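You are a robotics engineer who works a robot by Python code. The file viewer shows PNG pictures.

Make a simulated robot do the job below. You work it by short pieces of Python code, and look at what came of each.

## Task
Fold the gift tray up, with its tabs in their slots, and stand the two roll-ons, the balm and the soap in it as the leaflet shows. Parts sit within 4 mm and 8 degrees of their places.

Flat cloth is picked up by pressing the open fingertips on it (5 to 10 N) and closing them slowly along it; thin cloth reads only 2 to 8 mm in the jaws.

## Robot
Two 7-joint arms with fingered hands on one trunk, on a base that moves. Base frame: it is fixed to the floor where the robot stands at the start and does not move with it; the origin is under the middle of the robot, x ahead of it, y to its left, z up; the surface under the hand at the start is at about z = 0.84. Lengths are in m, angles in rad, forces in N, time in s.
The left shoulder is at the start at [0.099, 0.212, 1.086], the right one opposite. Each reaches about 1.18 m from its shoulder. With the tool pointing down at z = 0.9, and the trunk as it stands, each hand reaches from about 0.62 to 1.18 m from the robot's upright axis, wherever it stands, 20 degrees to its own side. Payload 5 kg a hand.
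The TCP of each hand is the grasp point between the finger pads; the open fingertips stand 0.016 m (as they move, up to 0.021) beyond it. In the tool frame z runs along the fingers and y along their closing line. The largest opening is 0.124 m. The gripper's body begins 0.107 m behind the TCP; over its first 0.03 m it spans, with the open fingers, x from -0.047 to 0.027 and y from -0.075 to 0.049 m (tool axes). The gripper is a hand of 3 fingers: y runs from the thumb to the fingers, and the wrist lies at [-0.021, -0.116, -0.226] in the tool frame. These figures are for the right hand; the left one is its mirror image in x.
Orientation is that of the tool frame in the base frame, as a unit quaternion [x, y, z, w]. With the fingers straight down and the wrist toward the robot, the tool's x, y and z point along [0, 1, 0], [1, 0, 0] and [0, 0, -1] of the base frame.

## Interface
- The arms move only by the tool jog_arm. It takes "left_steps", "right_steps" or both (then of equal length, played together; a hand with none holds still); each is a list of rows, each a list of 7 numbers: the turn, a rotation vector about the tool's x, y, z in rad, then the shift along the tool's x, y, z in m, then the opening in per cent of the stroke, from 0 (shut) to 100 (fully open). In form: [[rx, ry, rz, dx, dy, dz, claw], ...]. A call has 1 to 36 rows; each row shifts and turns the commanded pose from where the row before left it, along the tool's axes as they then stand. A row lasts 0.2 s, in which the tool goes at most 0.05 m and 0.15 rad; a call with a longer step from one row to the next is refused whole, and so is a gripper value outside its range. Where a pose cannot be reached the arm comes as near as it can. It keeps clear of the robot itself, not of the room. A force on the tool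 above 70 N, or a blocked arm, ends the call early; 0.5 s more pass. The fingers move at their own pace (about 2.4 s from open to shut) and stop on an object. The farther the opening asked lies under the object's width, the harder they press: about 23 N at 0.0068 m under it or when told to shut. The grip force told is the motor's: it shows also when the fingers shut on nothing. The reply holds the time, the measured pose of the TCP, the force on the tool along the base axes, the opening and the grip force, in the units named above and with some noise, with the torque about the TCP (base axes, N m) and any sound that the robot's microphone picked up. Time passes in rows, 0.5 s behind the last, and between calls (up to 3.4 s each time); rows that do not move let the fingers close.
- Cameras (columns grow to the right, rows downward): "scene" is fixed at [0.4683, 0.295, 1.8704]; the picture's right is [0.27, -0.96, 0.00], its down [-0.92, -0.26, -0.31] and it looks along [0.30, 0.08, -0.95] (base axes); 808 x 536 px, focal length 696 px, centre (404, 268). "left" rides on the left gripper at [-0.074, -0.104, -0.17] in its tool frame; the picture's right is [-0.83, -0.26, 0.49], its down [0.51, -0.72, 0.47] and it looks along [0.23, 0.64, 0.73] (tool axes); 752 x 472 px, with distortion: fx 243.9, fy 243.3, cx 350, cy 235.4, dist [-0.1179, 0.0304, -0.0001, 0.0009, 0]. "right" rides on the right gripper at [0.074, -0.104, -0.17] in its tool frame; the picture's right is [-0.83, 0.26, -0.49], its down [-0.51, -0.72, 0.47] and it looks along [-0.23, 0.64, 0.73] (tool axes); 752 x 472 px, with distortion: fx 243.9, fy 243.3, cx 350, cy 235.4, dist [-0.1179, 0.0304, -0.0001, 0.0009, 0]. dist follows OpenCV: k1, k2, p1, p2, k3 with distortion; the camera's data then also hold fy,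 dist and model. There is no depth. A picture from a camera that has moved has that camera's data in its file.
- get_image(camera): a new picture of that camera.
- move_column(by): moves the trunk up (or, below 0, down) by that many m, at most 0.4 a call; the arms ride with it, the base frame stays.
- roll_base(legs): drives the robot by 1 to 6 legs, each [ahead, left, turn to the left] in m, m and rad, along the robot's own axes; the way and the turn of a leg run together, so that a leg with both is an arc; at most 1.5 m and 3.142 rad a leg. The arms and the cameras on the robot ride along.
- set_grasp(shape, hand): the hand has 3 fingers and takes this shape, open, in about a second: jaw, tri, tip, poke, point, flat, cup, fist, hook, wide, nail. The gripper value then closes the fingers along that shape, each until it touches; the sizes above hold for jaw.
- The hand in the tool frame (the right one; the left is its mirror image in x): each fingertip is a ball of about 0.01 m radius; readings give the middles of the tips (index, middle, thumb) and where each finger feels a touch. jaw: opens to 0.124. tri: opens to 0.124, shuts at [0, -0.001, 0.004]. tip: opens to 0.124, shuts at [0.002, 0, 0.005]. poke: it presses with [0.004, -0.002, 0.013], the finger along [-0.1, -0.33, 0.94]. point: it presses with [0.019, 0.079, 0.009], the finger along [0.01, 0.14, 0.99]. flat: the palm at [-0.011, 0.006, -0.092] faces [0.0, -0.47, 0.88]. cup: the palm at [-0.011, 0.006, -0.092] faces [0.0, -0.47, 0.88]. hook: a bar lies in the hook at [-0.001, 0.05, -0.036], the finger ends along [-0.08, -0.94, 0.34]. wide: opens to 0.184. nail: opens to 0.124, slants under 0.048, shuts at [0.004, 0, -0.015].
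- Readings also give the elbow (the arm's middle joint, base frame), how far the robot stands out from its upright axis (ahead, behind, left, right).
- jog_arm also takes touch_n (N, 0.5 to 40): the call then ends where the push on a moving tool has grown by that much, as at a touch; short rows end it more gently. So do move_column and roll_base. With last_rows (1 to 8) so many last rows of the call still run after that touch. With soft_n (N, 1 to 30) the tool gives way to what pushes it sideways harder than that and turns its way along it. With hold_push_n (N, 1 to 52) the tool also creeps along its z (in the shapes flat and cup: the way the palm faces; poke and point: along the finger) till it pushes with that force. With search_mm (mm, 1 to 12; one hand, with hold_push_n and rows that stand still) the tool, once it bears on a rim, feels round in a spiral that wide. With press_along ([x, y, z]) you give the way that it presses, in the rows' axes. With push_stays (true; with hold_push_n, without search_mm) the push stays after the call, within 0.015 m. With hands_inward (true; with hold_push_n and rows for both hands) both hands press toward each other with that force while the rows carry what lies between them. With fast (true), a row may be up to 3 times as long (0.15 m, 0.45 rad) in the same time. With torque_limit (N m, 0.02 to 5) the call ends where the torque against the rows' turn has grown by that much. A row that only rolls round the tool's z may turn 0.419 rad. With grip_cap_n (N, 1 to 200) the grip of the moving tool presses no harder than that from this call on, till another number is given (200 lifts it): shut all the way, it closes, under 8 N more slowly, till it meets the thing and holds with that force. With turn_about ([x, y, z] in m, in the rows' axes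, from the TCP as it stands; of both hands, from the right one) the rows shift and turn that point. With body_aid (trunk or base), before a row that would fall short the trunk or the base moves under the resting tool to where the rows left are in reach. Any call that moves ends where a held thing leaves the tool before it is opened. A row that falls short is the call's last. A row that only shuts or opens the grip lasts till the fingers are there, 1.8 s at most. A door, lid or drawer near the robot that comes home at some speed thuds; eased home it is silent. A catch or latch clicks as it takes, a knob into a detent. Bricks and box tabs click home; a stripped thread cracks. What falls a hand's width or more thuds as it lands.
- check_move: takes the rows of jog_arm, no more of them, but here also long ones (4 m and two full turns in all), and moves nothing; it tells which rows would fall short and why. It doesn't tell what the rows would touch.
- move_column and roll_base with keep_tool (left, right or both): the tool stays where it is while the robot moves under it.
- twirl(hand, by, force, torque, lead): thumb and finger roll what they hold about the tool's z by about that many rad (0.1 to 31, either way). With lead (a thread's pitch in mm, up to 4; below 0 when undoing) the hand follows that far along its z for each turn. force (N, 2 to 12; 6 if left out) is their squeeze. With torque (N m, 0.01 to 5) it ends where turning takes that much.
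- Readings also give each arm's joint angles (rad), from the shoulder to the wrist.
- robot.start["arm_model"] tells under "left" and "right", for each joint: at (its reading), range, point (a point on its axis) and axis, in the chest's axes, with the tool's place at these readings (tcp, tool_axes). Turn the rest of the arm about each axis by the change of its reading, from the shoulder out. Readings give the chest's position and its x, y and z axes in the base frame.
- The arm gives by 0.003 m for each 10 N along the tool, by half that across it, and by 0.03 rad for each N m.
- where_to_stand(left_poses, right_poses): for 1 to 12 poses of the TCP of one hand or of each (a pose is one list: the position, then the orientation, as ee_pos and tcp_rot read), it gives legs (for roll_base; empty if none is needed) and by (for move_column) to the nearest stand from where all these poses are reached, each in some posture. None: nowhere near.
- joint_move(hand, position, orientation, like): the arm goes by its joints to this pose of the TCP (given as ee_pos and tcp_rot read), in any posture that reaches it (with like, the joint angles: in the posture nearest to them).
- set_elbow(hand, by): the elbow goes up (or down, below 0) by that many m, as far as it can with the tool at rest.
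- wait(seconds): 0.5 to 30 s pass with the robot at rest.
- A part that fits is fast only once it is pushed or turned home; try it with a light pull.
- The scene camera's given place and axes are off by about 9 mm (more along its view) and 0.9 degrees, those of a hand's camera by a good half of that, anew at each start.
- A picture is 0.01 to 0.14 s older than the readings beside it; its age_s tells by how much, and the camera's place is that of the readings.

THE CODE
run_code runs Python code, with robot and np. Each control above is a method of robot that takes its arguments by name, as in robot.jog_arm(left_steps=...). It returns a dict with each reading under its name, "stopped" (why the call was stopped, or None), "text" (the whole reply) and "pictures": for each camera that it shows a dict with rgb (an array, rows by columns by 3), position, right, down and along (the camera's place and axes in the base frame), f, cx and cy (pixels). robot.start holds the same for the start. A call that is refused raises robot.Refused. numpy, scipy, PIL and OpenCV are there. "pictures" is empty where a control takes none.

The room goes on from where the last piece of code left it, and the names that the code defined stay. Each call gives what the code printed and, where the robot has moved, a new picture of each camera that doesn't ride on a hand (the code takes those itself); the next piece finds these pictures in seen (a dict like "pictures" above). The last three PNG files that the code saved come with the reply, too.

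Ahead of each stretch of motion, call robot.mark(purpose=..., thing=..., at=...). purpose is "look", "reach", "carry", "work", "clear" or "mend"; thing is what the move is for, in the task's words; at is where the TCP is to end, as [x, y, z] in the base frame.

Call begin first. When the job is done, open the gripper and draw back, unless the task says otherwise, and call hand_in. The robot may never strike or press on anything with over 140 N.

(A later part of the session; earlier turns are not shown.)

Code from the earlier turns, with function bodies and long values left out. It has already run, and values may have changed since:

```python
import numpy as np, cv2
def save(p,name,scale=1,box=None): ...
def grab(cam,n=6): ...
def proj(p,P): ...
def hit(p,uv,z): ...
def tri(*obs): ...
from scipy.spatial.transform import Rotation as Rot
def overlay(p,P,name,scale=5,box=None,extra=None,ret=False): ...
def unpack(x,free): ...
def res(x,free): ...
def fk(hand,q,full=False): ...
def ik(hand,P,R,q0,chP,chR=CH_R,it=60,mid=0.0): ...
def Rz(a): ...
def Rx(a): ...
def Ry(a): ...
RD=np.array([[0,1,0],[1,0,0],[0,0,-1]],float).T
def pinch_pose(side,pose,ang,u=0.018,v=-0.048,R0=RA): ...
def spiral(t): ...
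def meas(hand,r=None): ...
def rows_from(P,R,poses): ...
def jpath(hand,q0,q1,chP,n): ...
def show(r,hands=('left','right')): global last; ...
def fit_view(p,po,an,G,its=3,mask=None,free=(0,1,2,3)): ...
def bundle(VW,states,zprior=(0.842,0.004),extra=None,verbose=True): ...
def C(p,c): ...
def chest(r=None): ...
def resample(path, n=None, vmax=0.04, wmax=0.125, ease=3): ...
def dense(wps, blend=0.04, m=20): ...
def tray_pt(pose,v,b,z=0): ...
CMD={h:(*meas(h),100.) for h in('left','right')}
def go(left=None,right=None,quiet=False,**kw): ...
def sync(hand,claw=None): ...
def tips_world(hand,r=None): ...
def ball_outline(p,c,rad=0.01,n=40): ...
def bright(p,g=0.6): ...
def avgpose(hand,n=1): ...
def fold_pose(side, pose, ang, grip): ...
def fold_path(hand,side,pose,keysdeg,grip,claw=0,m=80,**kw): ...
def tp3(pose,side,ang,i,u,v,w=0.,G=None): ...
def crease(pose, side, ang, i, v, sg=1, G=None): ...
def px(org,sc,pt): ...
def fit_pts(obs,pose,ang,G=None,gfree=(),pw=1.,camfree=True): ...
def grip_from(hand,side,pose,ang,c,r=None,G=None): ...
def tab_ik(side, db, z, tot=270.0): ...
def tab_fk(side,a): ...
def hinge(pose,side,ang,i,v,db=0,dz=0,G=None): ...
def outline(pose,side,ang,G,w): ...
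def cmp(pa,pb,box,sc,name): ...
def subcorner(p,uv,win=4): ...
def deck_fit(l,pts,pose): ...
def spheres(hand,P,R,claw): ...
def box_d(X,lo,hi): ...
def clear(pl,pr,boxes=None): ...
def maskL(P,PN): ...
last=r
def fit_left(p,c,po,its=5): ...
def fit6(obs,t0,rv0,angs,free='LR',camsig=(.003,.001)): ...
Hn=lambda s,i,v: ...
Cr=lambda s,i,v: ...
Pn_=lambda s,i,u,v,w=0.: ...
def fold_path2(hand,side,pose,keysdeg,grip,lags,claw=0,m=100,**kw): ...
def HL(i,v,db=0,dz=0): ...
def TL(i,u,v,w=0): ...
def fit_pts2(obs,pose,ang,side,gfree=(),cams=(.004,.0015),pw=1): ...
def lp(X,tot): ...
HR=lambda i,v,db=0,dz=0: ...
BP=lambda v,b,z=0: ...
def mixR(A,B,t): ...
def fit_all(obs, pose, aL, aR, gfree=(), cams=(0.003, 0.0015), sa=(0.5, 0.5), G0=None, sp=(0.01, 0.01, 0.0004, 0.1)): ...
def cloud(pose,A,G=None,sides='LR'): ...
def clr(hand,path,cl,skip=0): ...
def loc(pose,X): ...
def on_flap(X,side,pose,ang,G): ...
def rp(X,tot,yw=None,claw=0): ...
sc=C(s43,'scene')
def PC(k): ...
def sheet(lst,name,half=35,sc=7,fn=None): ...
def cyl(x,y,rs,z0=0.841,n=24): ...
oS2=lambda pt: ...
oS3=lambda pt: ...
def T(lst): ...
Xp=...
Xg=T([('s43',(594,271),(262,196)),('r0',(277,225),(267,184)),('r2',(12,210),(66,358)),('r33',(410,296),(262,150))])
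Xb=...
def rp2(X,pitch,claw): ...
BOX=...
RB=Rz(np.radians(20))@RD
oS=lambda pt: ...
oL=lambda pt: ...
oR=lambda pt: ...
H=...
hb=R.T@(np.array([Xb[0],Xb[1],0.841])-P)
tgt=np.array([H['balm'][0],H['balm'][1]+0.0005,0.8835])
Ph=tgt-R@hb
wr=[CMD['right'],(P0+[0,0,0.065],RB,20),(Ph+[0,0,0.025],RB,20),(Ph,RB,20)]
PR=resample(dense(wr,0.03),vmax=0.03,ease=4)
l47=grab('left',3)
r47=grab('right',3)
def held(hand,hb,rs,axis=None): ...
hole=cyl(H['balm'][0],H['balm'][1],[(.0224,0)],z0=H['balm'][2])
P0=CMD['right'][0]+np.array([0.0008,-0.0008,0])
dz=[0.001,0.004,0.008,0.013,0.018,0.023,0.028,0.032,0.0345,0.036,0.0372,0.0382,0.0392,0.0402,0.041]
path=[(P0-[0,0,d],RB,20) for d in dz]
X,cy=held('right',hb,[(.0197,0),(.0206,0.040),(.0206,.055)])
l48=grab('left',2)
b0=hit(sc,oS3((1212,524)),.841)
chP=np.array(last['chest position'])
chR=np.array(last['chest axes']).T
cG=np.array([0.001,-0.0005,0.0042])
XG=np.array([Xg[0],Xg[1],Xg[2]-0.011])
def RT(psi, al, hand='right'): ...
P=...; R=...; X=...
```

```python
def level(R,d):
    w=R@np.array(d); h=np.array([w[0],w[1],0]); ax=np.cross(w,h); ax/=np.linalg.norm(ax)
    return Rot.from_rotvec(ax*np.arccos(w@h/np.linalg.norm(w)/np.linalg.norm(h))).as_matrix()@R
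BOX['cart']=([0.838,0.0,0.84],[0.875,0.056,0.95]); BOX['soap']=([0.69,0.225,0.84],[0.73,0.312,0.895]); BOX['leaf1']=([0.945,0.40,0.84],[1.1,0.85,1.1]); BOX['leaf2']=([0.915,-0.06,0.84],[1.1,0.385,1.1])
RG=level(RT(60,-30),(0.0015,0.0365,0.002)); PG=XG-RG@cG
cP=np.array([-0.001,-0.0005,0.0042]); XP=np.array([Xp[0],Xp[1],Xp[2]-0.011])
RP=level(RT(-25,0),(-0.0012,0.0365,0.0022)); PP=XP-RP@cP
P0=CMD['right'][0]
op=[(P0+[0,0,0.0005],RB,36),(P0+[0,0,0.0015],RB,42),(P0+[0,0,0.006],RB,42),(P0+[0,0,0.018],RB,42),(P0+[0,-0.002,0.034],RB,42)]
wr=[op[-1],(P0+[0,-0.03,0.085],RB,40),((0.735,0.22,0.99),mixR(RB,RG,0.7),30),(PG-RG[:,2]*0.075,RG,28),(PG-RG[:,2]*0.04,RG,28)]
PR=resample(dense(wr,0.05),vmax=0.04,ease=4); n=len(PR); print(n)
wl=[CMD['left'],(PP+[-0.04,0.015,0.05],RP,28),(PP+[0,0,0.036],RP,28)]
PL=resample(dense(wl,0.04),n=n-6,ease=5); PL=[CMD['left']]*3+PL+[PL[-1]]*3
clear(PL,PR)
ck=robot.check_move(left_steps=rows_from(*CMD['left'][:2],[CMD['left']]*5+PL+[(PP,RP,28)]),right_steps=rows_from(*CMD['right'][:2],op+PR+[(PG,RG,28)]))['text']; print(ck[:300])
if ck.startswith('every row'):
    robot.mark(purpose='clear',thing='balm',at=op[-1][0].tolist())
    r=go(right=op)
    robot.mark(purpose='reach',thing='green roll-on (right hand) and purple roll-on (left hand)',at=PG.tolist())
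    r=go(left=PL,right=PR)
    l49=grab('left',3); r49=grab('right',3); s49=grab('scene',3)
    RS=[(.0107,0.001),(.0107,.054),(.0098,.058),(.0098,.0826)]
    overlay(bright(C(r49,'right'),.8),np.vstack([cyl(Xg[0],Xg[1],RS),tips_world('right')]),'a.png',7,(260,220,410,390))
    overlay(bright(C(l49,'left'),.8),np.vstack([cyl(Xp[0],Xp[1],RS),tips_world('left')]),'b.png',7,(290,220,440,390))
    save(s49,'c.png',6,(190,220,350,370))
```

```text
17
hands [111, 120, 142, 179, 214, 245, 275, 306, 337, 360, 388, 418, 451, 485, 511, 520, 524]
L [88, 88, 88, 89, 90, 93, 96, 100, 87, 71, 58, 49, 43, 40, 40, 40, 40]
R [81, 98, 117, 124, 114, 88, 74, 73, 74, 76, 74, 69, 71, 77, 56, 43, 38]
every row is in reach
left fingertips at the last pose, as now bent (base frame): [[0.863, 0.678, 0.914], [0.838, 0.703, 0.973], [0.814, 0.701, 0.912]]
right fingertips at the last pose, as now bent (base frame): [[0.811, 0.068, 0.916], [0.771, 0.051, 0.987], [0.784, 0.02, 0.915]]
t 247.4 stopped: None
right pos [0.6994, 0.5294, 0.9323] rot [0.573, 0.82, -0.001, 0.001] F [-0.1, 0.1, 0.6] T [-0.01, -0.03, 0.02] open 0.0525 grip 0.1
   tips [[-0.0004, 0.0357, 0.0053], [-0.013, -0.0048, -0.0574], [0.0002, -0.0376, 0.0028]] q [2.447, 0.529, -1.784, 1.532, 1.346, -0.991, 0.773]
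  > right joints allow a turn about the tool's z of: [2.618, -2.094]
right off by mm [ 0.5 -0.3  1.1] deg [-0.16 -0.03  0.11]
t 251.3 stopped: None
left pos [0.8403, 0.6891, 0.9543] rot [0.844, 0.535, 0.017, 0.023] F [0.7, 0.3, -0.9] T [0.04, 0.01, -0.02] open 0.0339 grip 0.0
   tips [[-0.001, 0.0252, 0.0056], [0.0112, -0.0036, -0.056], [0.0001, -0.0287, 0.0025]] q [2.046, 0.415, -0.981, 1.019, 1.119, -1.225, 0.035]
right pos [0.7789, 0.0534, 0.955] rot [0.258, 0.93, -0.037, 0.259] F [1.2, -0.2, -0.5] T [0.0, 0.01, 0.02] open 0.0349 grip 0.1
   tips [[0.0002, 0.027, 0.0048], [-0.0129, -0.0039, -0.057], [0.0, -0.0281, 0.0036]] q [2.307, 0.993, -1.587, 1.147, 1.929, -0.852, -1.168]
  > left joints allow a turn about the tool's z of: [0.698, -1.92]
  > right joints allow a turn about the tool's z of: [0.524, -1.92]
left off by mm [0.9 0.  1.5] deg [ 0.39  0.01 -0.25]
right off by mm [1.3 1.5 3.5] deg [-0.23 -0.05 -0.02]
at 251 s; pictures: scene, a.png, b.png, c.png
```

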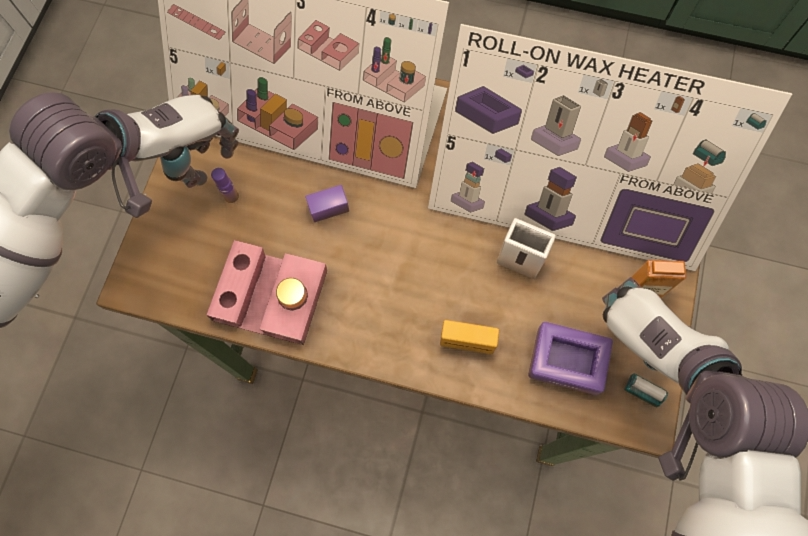

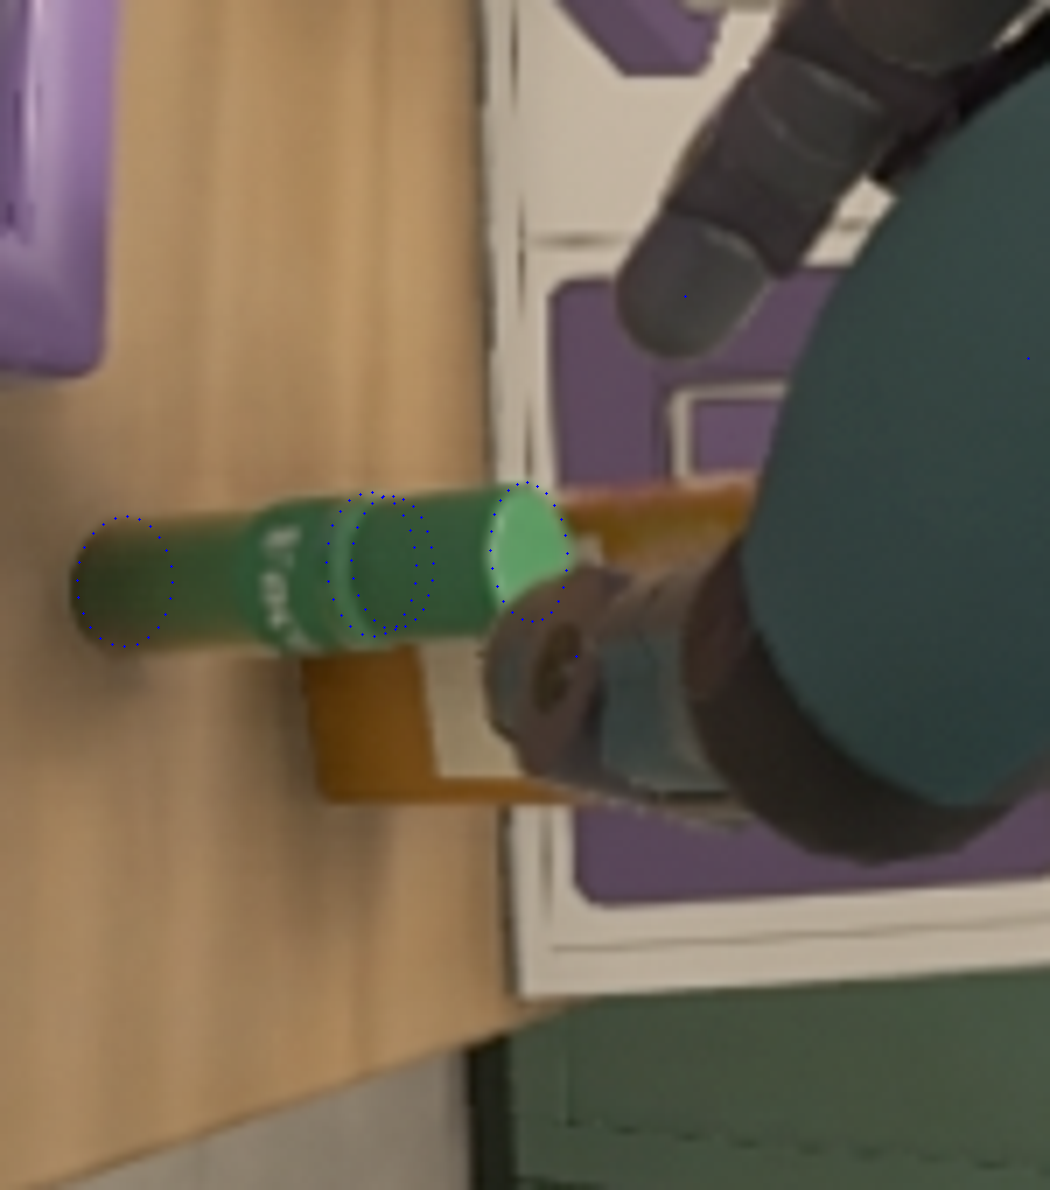

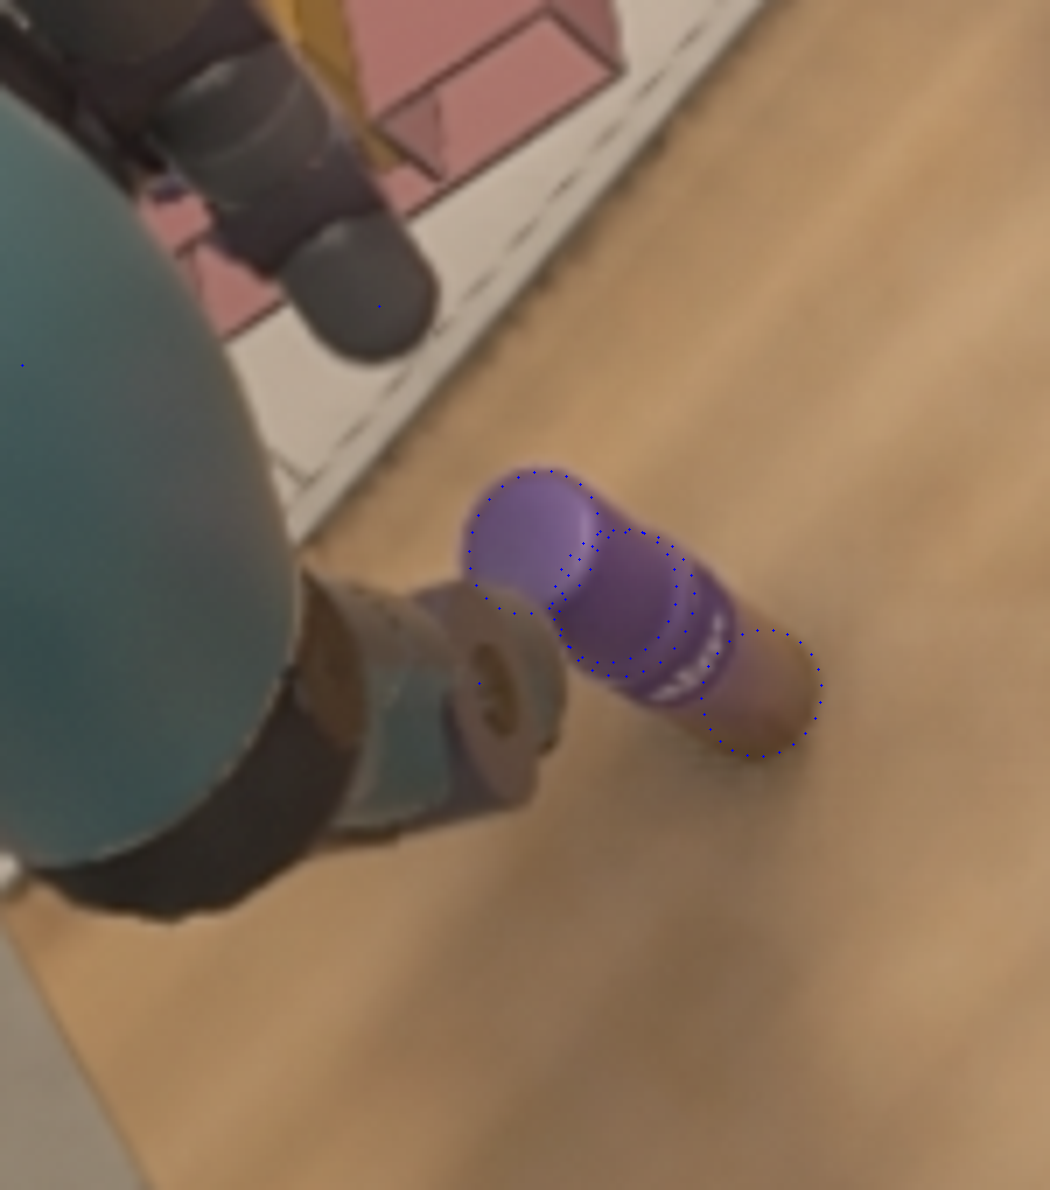

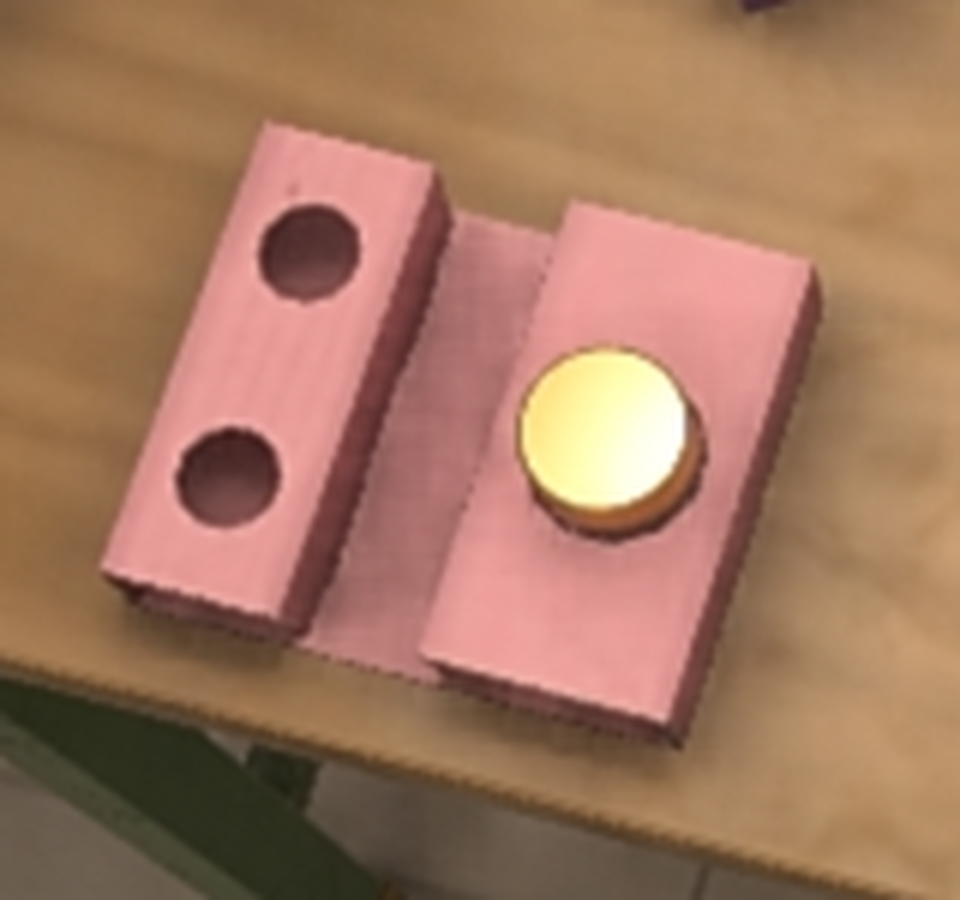

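```python
XG=np.array([0.7968,0.0427,Xg[2]-0.011]); PG=XG-RG@cG
PGc=PG-[0.0008,0.0012,0.0025]; PPc=PP-[0.0006,0,0.001]
PR=resample(dense([CMD['right'],(PGc,RG,26)]),n=6,ease=3); PL=resample(dense([CMD['left'],(PPc,RP,26)]),n=6,ease=3)
robot.mark(purpose='reach',thing='green roll-on (right hand) and purple roll-on (left hand)',at=PG.tolist())
r=go(left=PL,right=PR)
for h,X in(('right',XG),('left',XP)):
    P,R=meas(h); print(h,'cap point in tool',(R.T@(X-P)*1000).round(1),'tips rel',((tips_world(h)[[0,2]]-X)*1000).round(1).tolist())
```

```text
t 253.0 stopped: None
left pos [0.8392, 0.6903, 0.9169] rot [0.844, 0.535, 0.017, 0.023] F [-0.7, 0.2, 0.3] T [0.02, 0.02, 0.0] open 0.0327 grip 0.1
   tips [[-0.001, 0.0252, 0.0056], [0.0116, -0.0033, -0.057], [0.0001, -0.0265, 0.0031]] q [1.995, 0.424, -0.979, 1.038, 1.1, -1.189, 0.038]
right pos [0.7957, 0.0428, 0.915] rot [0.258, 0.93, -0.037, 0.259] F [0.1, -0.6, -0.3] T [-0.02, 0.0, 0.02] open 0.0337 grip 0.1
   tips [[0.0018, 0.0262, 0.005], [-0.0129, -0.0039, -0.057], [-0.0002, -0.0268, 0.0038]] q [2.234, 0.955, -1.552, 1.059, 1.958, -0.833, -1.248]
  > left joints allow a turn about the tool's z of: [0.873, -1.92]
  > right joints allow a turn about the tool's z of: [0.524, -1.047]
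left off by mm [0.4 1.2 1.1] deg [ 0.39  0.01 -0.25]
right off by mm [0.7 0.5 0.6] deg [-0.23 -0.05 -0.02]
right cap point in tool [0.3 0.3 2.4] tips rel [[13.0, 22.6, -1.3], [-12.6, -23.9, -2.7]]
left cap point in tool [-2.1  0.2  4.4] tips rel [[23.1, -9.7, 0.2], [-23.3, 13.4, -0.2]]
at 253 s; pictures: scene
```

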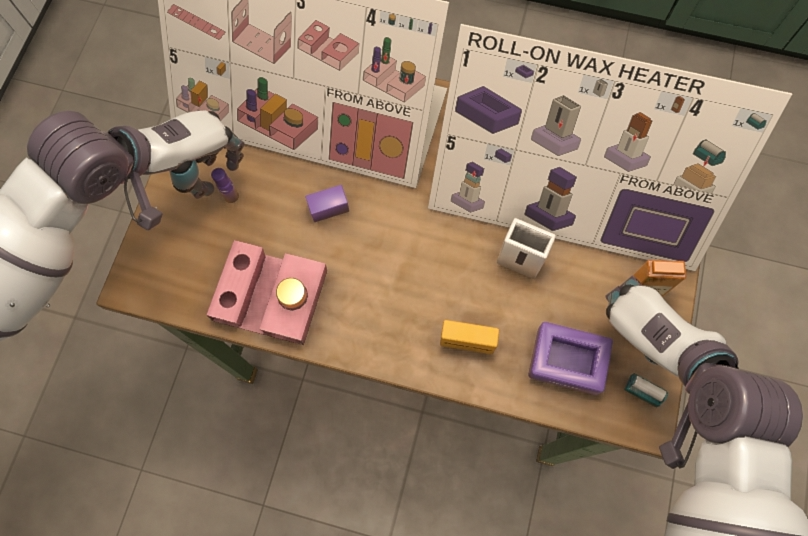

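```python
PLc=CMD['left'][0]+[0,-0.0016,0]
r=go(left=[(PLc,RP,26),(PLc,RP,0),(PLc,RP,0)],right=[(PGc,RG,26),(PGc,RG,0),(PGc,RG,0)],grip_cap_n=7.5)
l50=grab('left',2); r50=grab('right',2)
overlay(bright(C(r50,'right'),.8),np.vstack([cyl(XG[0],XG[1],RS),tips_world('right')]),'a.png',7,(260,220,410,390))
overlay(bright(C(l50,'left'),.8),np.vstack([cyl(Xp[0],Xp[1],RS),tips_world('left')]),'b.png',7,(290,220,440,390))
```

```text
t 254.9 stopped: None
left pos [0.8393, 0.6869, 0.9164] rot [0.844, 0.535, 0.017, 0.023] F [1.1, -0.3, -0.4] T [0.01, -0.03, -0.02] open 0.0185 grip 7.5
   tips [[-0.0025, 0.0172, 0.0047], [0.0117, -0.0039, -0.0655], [-0.0003, -0.0201, 0.0034]] q [1.995, 0.422, -0.979, 1.038, 1.098, -1.189, 0.042]
right pos [0.7959, 0.0426, 0.9145] rot [0.258, 0.93, -0.037, 0.26] F [0.2, -0.1, 0.3] T [0.01, 0.0, 0.03] open 0.0173 grip 7.3
   tips [[0.0017, 0.0192, 0.0052], [-0.013, -0.0053, -0.066], [0.0002, -0.0171, 0.0034]] q [2.234, 0.956, -1.552, 1.059, 1.957, -0.833, -1.248]
  > left_mean force: [-0.19, -0.33, -0.01]
  > left_touch: [[-0.002, 0.0107, 0.004], -, [-0.0012, -0.0114, 0.0046]]
  > right_mean force: [-0.01, 0.21, 0.05]
  > right_touch: [[0.0013, 0.0123, 0.0053], -, [0.0013, -0.0099, 0.0042]]
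  > left joints allow a turn about the tool's z of: [0.873, -1.92]
  > right joints allow a turn about the tool's z of: [0.524, -1.047]
left off by mm [ 0.5 -0.6  0.6] deg [ 0.39  0.01 -0.25]
right off by mm [0.9 0.3 0.1] deg [-0.26 -0.16 -0.01]
at 255 s; pictures: scene, a.png, b.png
```

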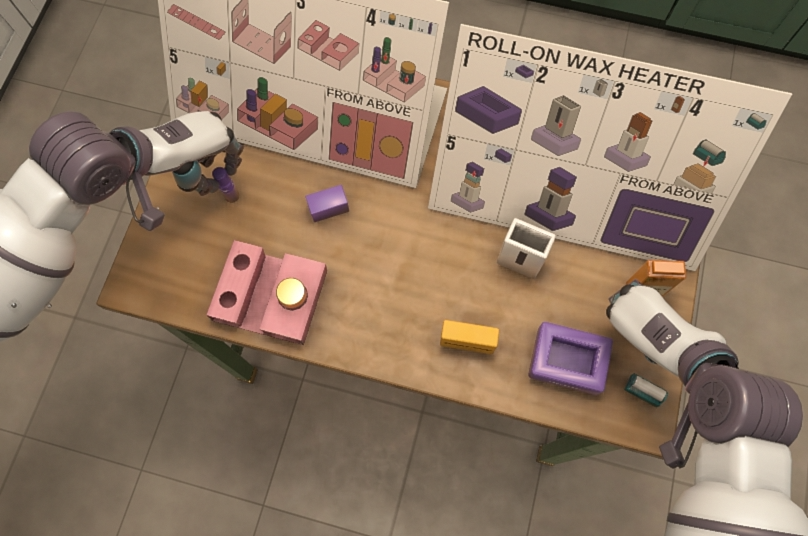

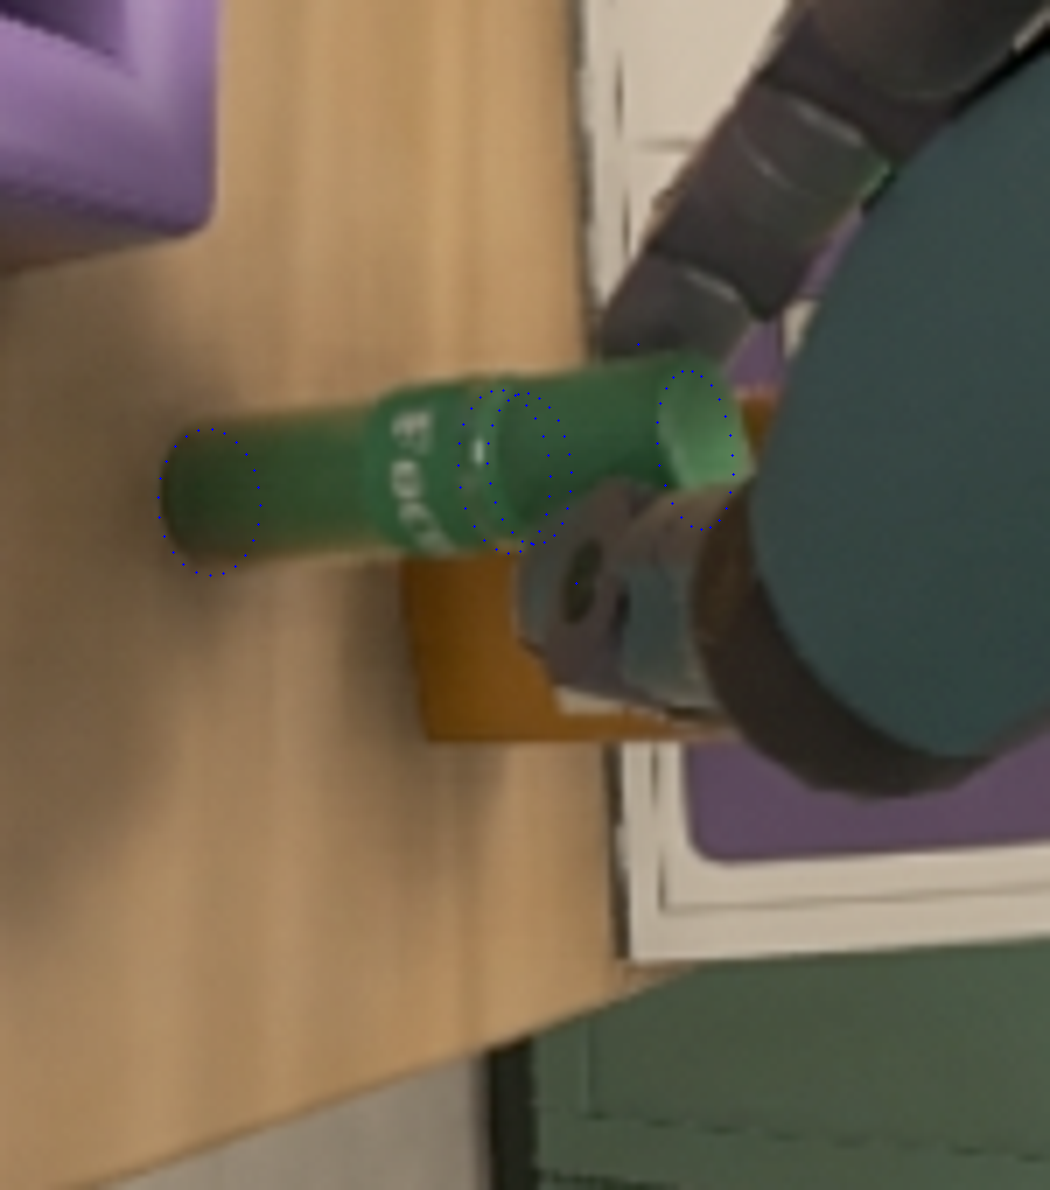

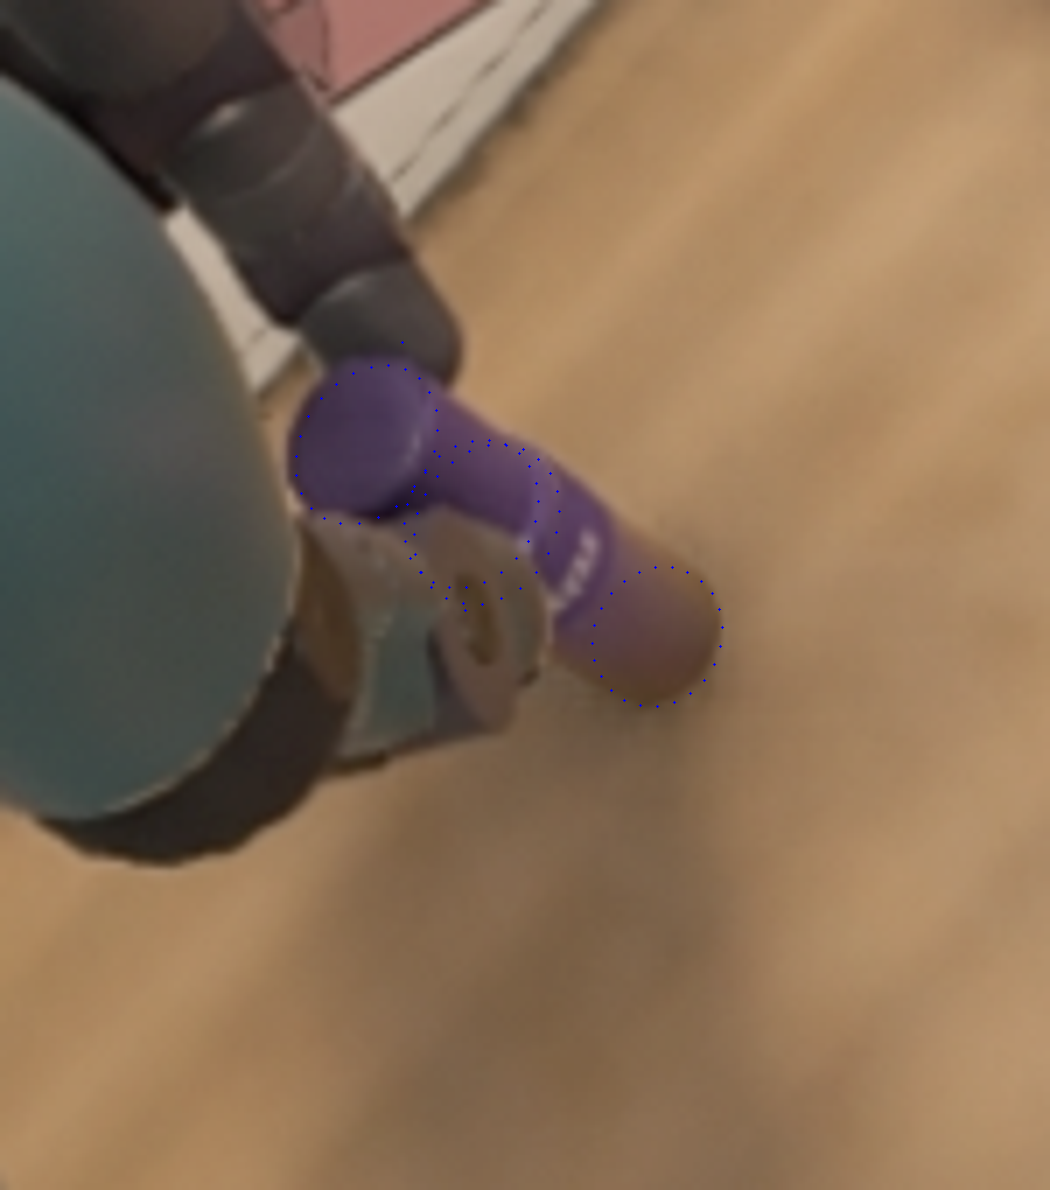

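```python
P,R=meas('right'); hgB=R.T@(np.array([XG[0]+.0004,XG[1]+.0008,0.841])-P); hgT=R.T@(np.array([XG[0]+.0004,XG[1]+.001,0.9236])-P)
P,R=meas('left'); hpB=R.T@(np.array([Xp[0],Xp[1],0.841])-P); hpT=R.T@(np.array([Xp[0]+.0003,Xp[1],0.9236])-P)
RG2=Rz(np.radians(10))@RG
tg=H['green']+[0,0.0005,0.0055]; Ph=tg-RG2@hgB
P0=CMD['right'][0]
wr=[CMD['right'],(P0+[-0.004,0.002,0.085],RG,0),((0.74,0.52,1.0),RG2,0),(Ph+[0,0,0.03],RG2,0),(Ph,RG2,0)]
PR=resample(dense(wr,0.035),vmax=0.04,ease=5); n=len(PR); print(n,Ph)
RP2=Rz(np.radians(-12))@RP; P0=CMD['left'][0]
wl=[CMD['left'],(P0+[0,0,0.05],RP,0),((0.745,0.755,0.968),RP2,0)]
PL=resample(dense(wl,0.03),n=14,ease=4); PL+=[PL[-1]]*(n-14)
clear(PL,PR); print([round(float((p[0]+p[1]@hgB)[2]),3) for p in PR]); print([round(float(p[0][1]),2) for p in PR])
ck=robot.check_move(left_steps=rows_from(*CMD['left'][:2],PL),right_steps=rows_from(*CMD['right'][:2],PR))['text']; print(ck[:200])
```

```text
21 [0.72783889 0.62187334 0.95731639]
hands [533, 531, 529, 518, 489, 458, 426, 393, 361, 328, 296, 262, 227, 190, 153, 118, 83, 58, 43, 41, 43]
L [42, 42, 42, 43, 51, 62, 74, 86, 97, 109, 109, 109, 109, 109, 109, 109, 109, 109, 109, 109, 109]
R [25, 26, 28, 44, 63, 68, 60, 63, 66, 78, 92, 101, 121, 132, 131, 132, 131, 132, 122, 107, 99]
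[0.849, 0.865, 0.889, 0.918, 0.926, 0.926, 0.926, 0.926, 0.926, 0.926, 0.926, 0.926, 0.926, 0.926, 0.926, 0.925, 0.921, 0.916, 0.907, 0.892, 0.884]
[0.04, 0.04, 0.04, 0.05, 0.09, 0.13, 0.17, 0.21, 0.25, 0.29, 0.33, 0.37, 0.41, 0.45, 0.49, 0.53, 0.57, 0.6, 0.62, 0.62, 0.62]
every row is in reach
left fingertips at the last pose, as now bent (base frame): [[0.758, 0.744, 0.964], [0.746, 0.77, 1.034], [0.729, 0.768, 0.964]]
right fingertips at the last pose, as now bent (b
at 255 s; pictures: scene
```

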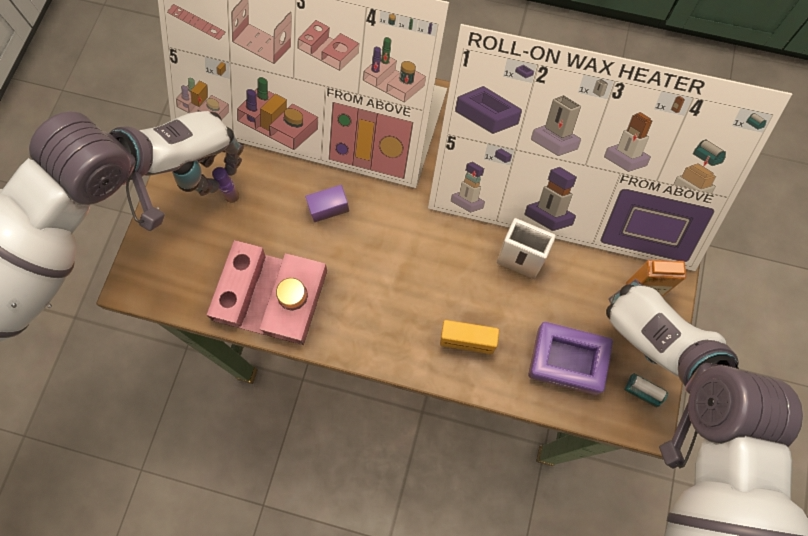

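```python
robot.mark(purpose='carry',thing='green roll-on',at=(Ph-[0,0,0.04]).tolist())
r=go(left=PL,right=PR)
l51=grab('left',3); r51=grab('right',3)
def rod(B,Tp,rs=RS,n=24):
    a=(Tp-B)/np.linalg.norm(Tp-B); u=np.cross(a,[1,0,0]); u/=np.linalg.norm(u); v=np.cross(a,u); t=np.linspace(0,2*np.pi,n,endpoint=False)
    return np.vstack([B+a*h+r_*(np.outer(np.cos(t),u)+np.outer(np.sin(t),v)) for r_,h in rs])
P,R=meas('right'); B=P+R@hgB; Tp=P+R@hgT; print('bottom rel hole',((B-H['green'])*1000).round(1),'top',((Tp-H['green'])*1000).round(1))
hole=cyl(H['green'][0],H['green'][1],[(.0129,0)],z0=H['green'][2])
overlay(bright(C(r51,'right'),.8),rod(B,Tp),'a.png',10,(255,255,385,335),extra=proj(C(r51,'right'),hole))
uv=proj(C(l51,'left'),B+[0,0,0.035]); bx=(int(uv[0]-55),int(uv[1]-60),int(uv[0]+55),int(uv[1]+60)); print(bx)
overlay(bright(C(l51,'left'),.8),rod(B,Tp),'b.png',10,bx,extra=proj(C(l51,'left'),hole))
P,R=meas('left'); overlay(bright(C(l51,'left'),.8),rod(P+R@hpB,P+R@hpT),'c.png',8,(310,250,420,350))
```

```text
t 259.8 stopped: None
left pos [0.7457, 0.7552, 0.9692] rot [0.895, 0.445, 0.014, 0.023] F [-1.3, 0.2, -1.1] T [0.03, -0.02, -0.02] open 0.0186 grip 7.4
   tips [[-0.0025, 0.0172, 0.0047], [0.0123, -0.0026, -0.0703], [-0.0003, -0.0201, 0.0034]] q [1.96, 0.646, -0.906, 1.325, 1.304, -1.312, -0.108]
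right pos [0.7273, 0.6233, 0.958] rot [0.175, 0.949, -0.011, 0.263] F [0.0, 0.9, -0.5] T [0.01, 0.02, 0.0] open 0.0171 grip 7.0
   tips [[0.0017, 0.0192, 0.0052], [-0.0129, -0.0031, -0.0711], [0.0002, -0.0171, 0.0034]] q [2.429, 0.429, -1.761, 1.494, 1.347, -0.71, -0.131]
  > left_touch: [[-0.0022, 0.0098, 0.0041], -, [-0.0013, -0.0112, 0.0041]]
  > right_touch: [[0.0005, 0.012, 0.0043], -, [0.0008, -0.0092, 0.0039]]
  > left joints allow a turn about the tool's z of: [1.396, -2.967]
  > right joints allow a turn about the tool's z of: [2.269, -2.618]
left off by mm [0.7 0.2 1.2] deg [ 0.52  0.07 -0.12]
right off by mm [-0.5  1.4  0.7] deg [ 0.08 -0.35  0.19]
bottom rel hole [-0.1  2.   6.2] top [-0.3  1.8 88.8]
(390, 140, 500, 260)
at 260 s; pictures: scene, a.png, b.png, c.png
```

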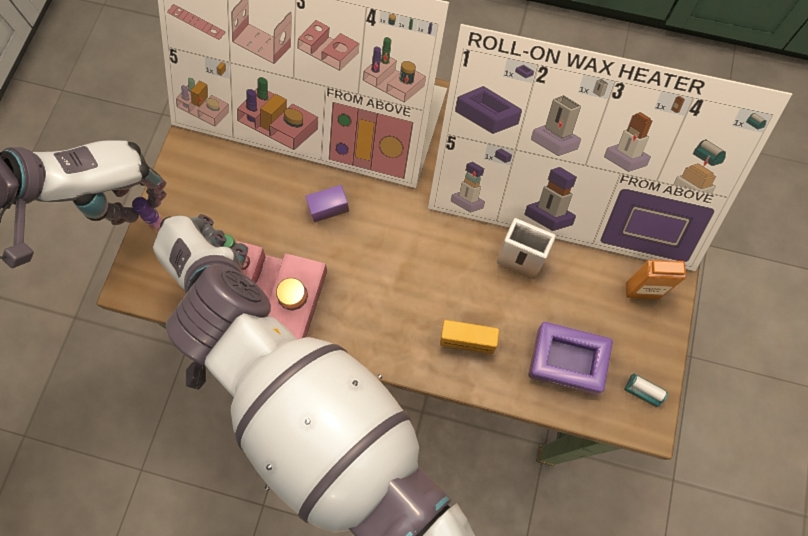

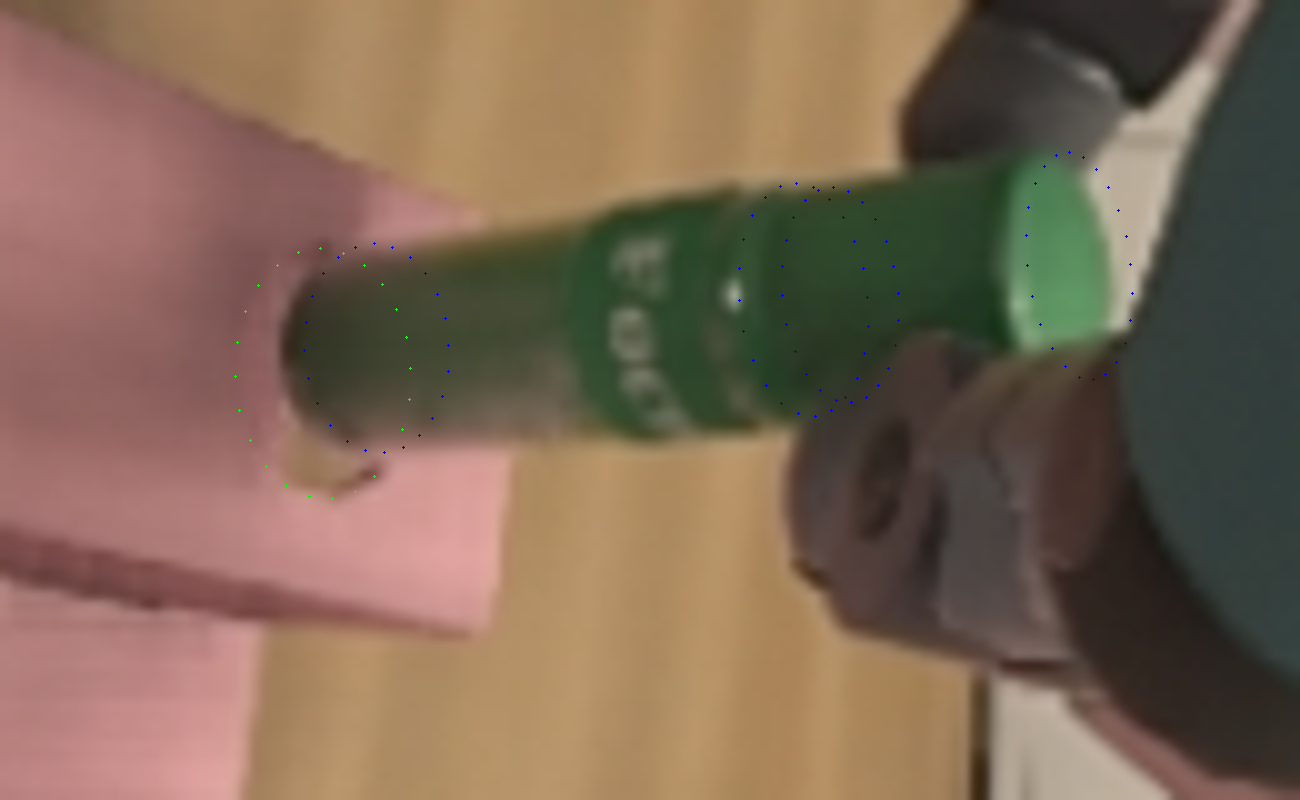

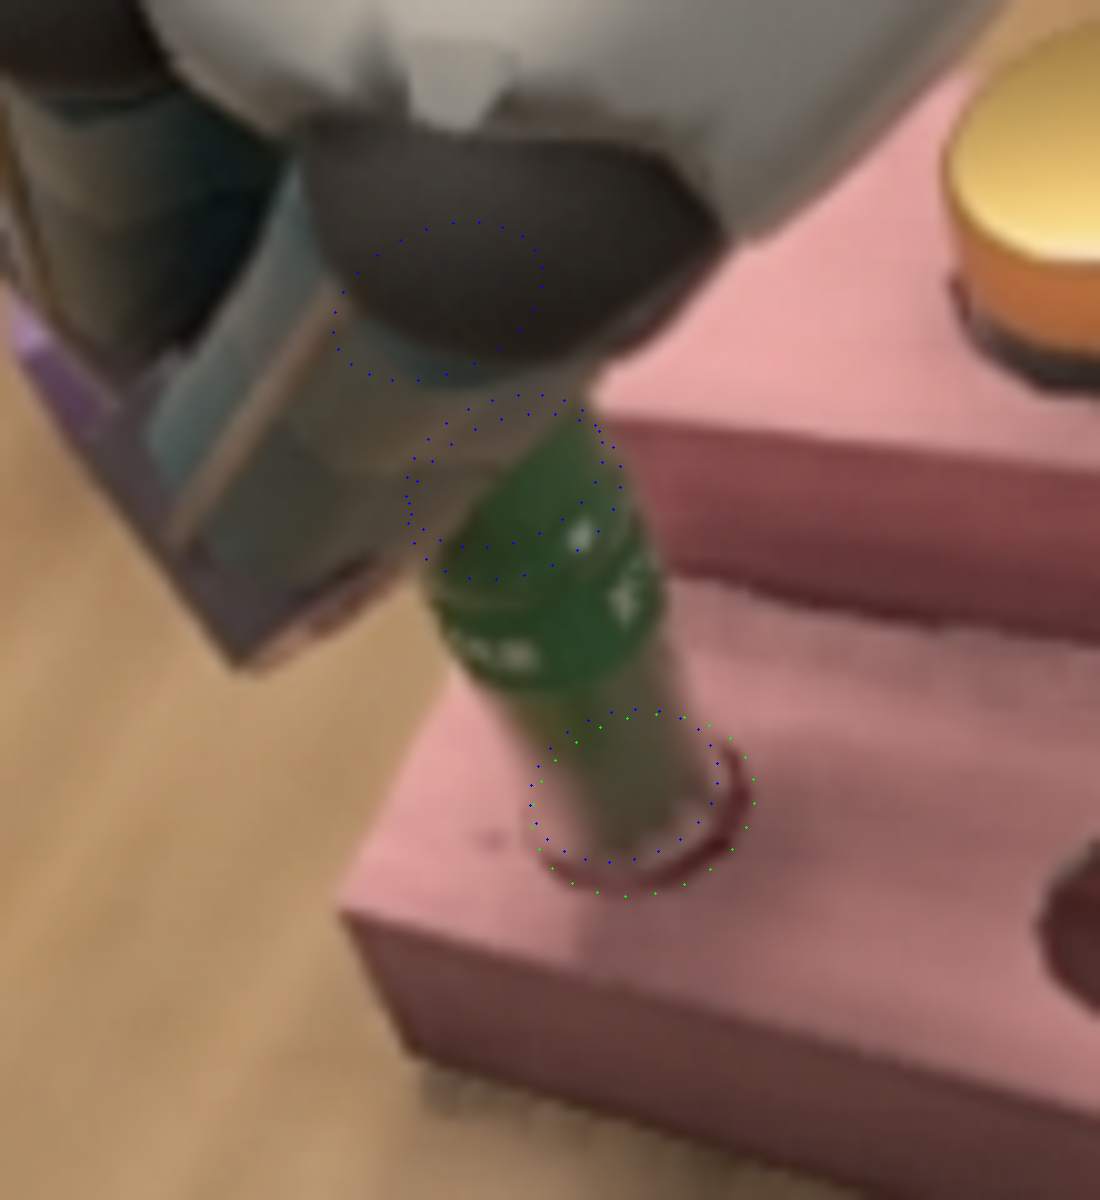

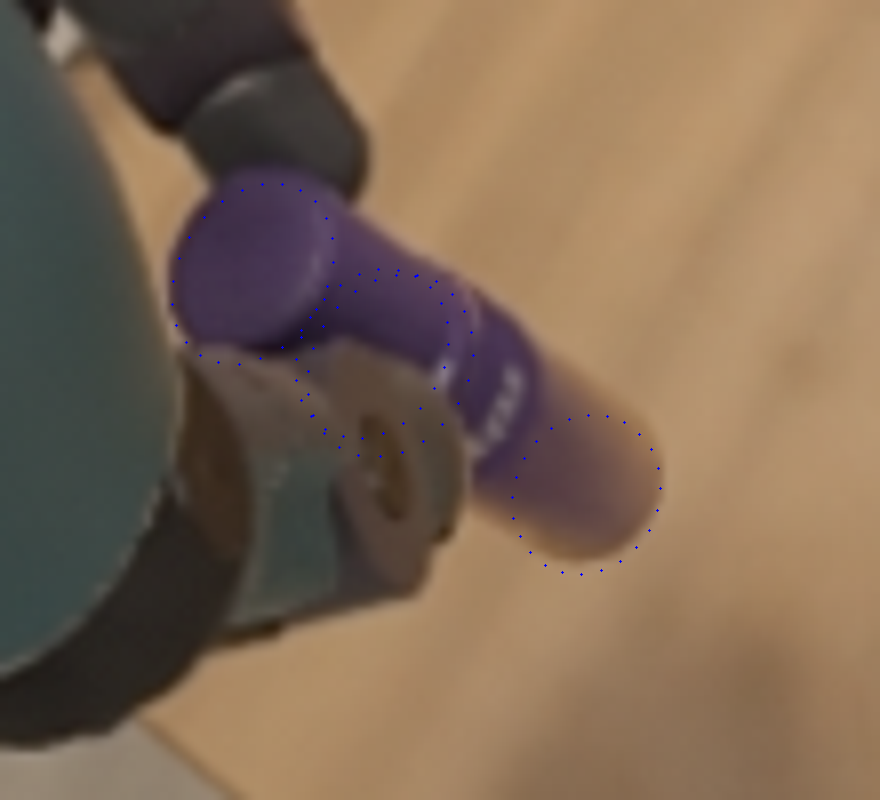

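```python
pr=C(r51,'right'); pl=C(l51,'left')
a=proj(pr,B+[0,0,.001])+np.array([-24,2-3])/10; b=proj(pl,B+[0,0,.001])+np.array([5+3,12+3])/10
X,res=tri((pr,a),(pl,b)); print('foot rel hole',((X-[0,0,.001]-H['green'])*1000).round(1),res)
```

```text
foot rel hole [-0.6  2.2  3.3] [array([0.1, 0. ]), array([0. , 0.1])]
at 260 s; pictures: none, as the robot has not moved
```

```python
P0=CMD['right'][0]+np.array([0.0008,-0.0011,0]); Pm0=meas('right')[0]
dz=[0.0003,0.002,0.005,0.009,0.014,0.019,0.024,0.029,0.033,0.0355,0.037,0.0382,0.0392,0.0402,0.0412,0.042]
path=[(P0-[0,0,d],RG2,0) for d in dz]
r=go(right=path,touch_n=2.2,grip_cap_n=10)
print('moved',((meas('right')[0]-Pm0)*1000).round(1))
l52=grab('left',3); r52=grab('right',3)
st=lambda k,db=0.0005:rod(np.array([H[k][0],H[k][1]+db,0.8432]),np.array([H[k][0],H[k][1]+db,0.9258]))
overlay(bright(C(r52,'right'),.8),st('green'),'a.png',10,(255,245,385,345),extra=proj(C(r52,'right'),hole))
overlay(bright(C(l52,'left'),.8),st('green'),'b.png',10,bx,extra=proj(C(l52,'left'),hole))
```

```text
t 263.4 stopped: stopped in row 15 (right hand): the force on the tool changed by as much as was asked; the commanded pose now lies on the row's line, as far along as the tool got
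right pos [0.7274, 0.6217, 0.9206] rot [0.175, 0.949, -0.011, 0.263] F [-0.3, 0.1, 0.7] T [-0.01, 0.02, -0.04] open 0.0163 grip 9.7
   tips [[0.0017, 0.0192, 0.0052], [-0.0129, -0.0031, -0.0711], [0.0004, -0.0166, 0.0023]] q [2.388, 0.431, -1.78, 1.501, 1.285, -0.674, -0.094]
  > left_touch: [[-0.0019, 0.0103, 0.004], -, [-0.001, -0.011, 0.004]]
  > right_touch: [[0.0025, 0.0114, 0.0051], -, [0.0009, -0.009, 0.0038]]
  > right joints allow a turn about the tool's z of: [2.618, -2.443]
  > stopped in row 15 (right hand): the force on the tool changed by as much as was asked; the commanded pose now lies on the row's line, as far along as the tool got
right off by mm [-1.2  0.9  5.3] deg [ 0.08 -0.35  0.19]
moved [  0.1  -1.6 -37.4]
at 263 s; pictures: scene, a.png, b.png
```

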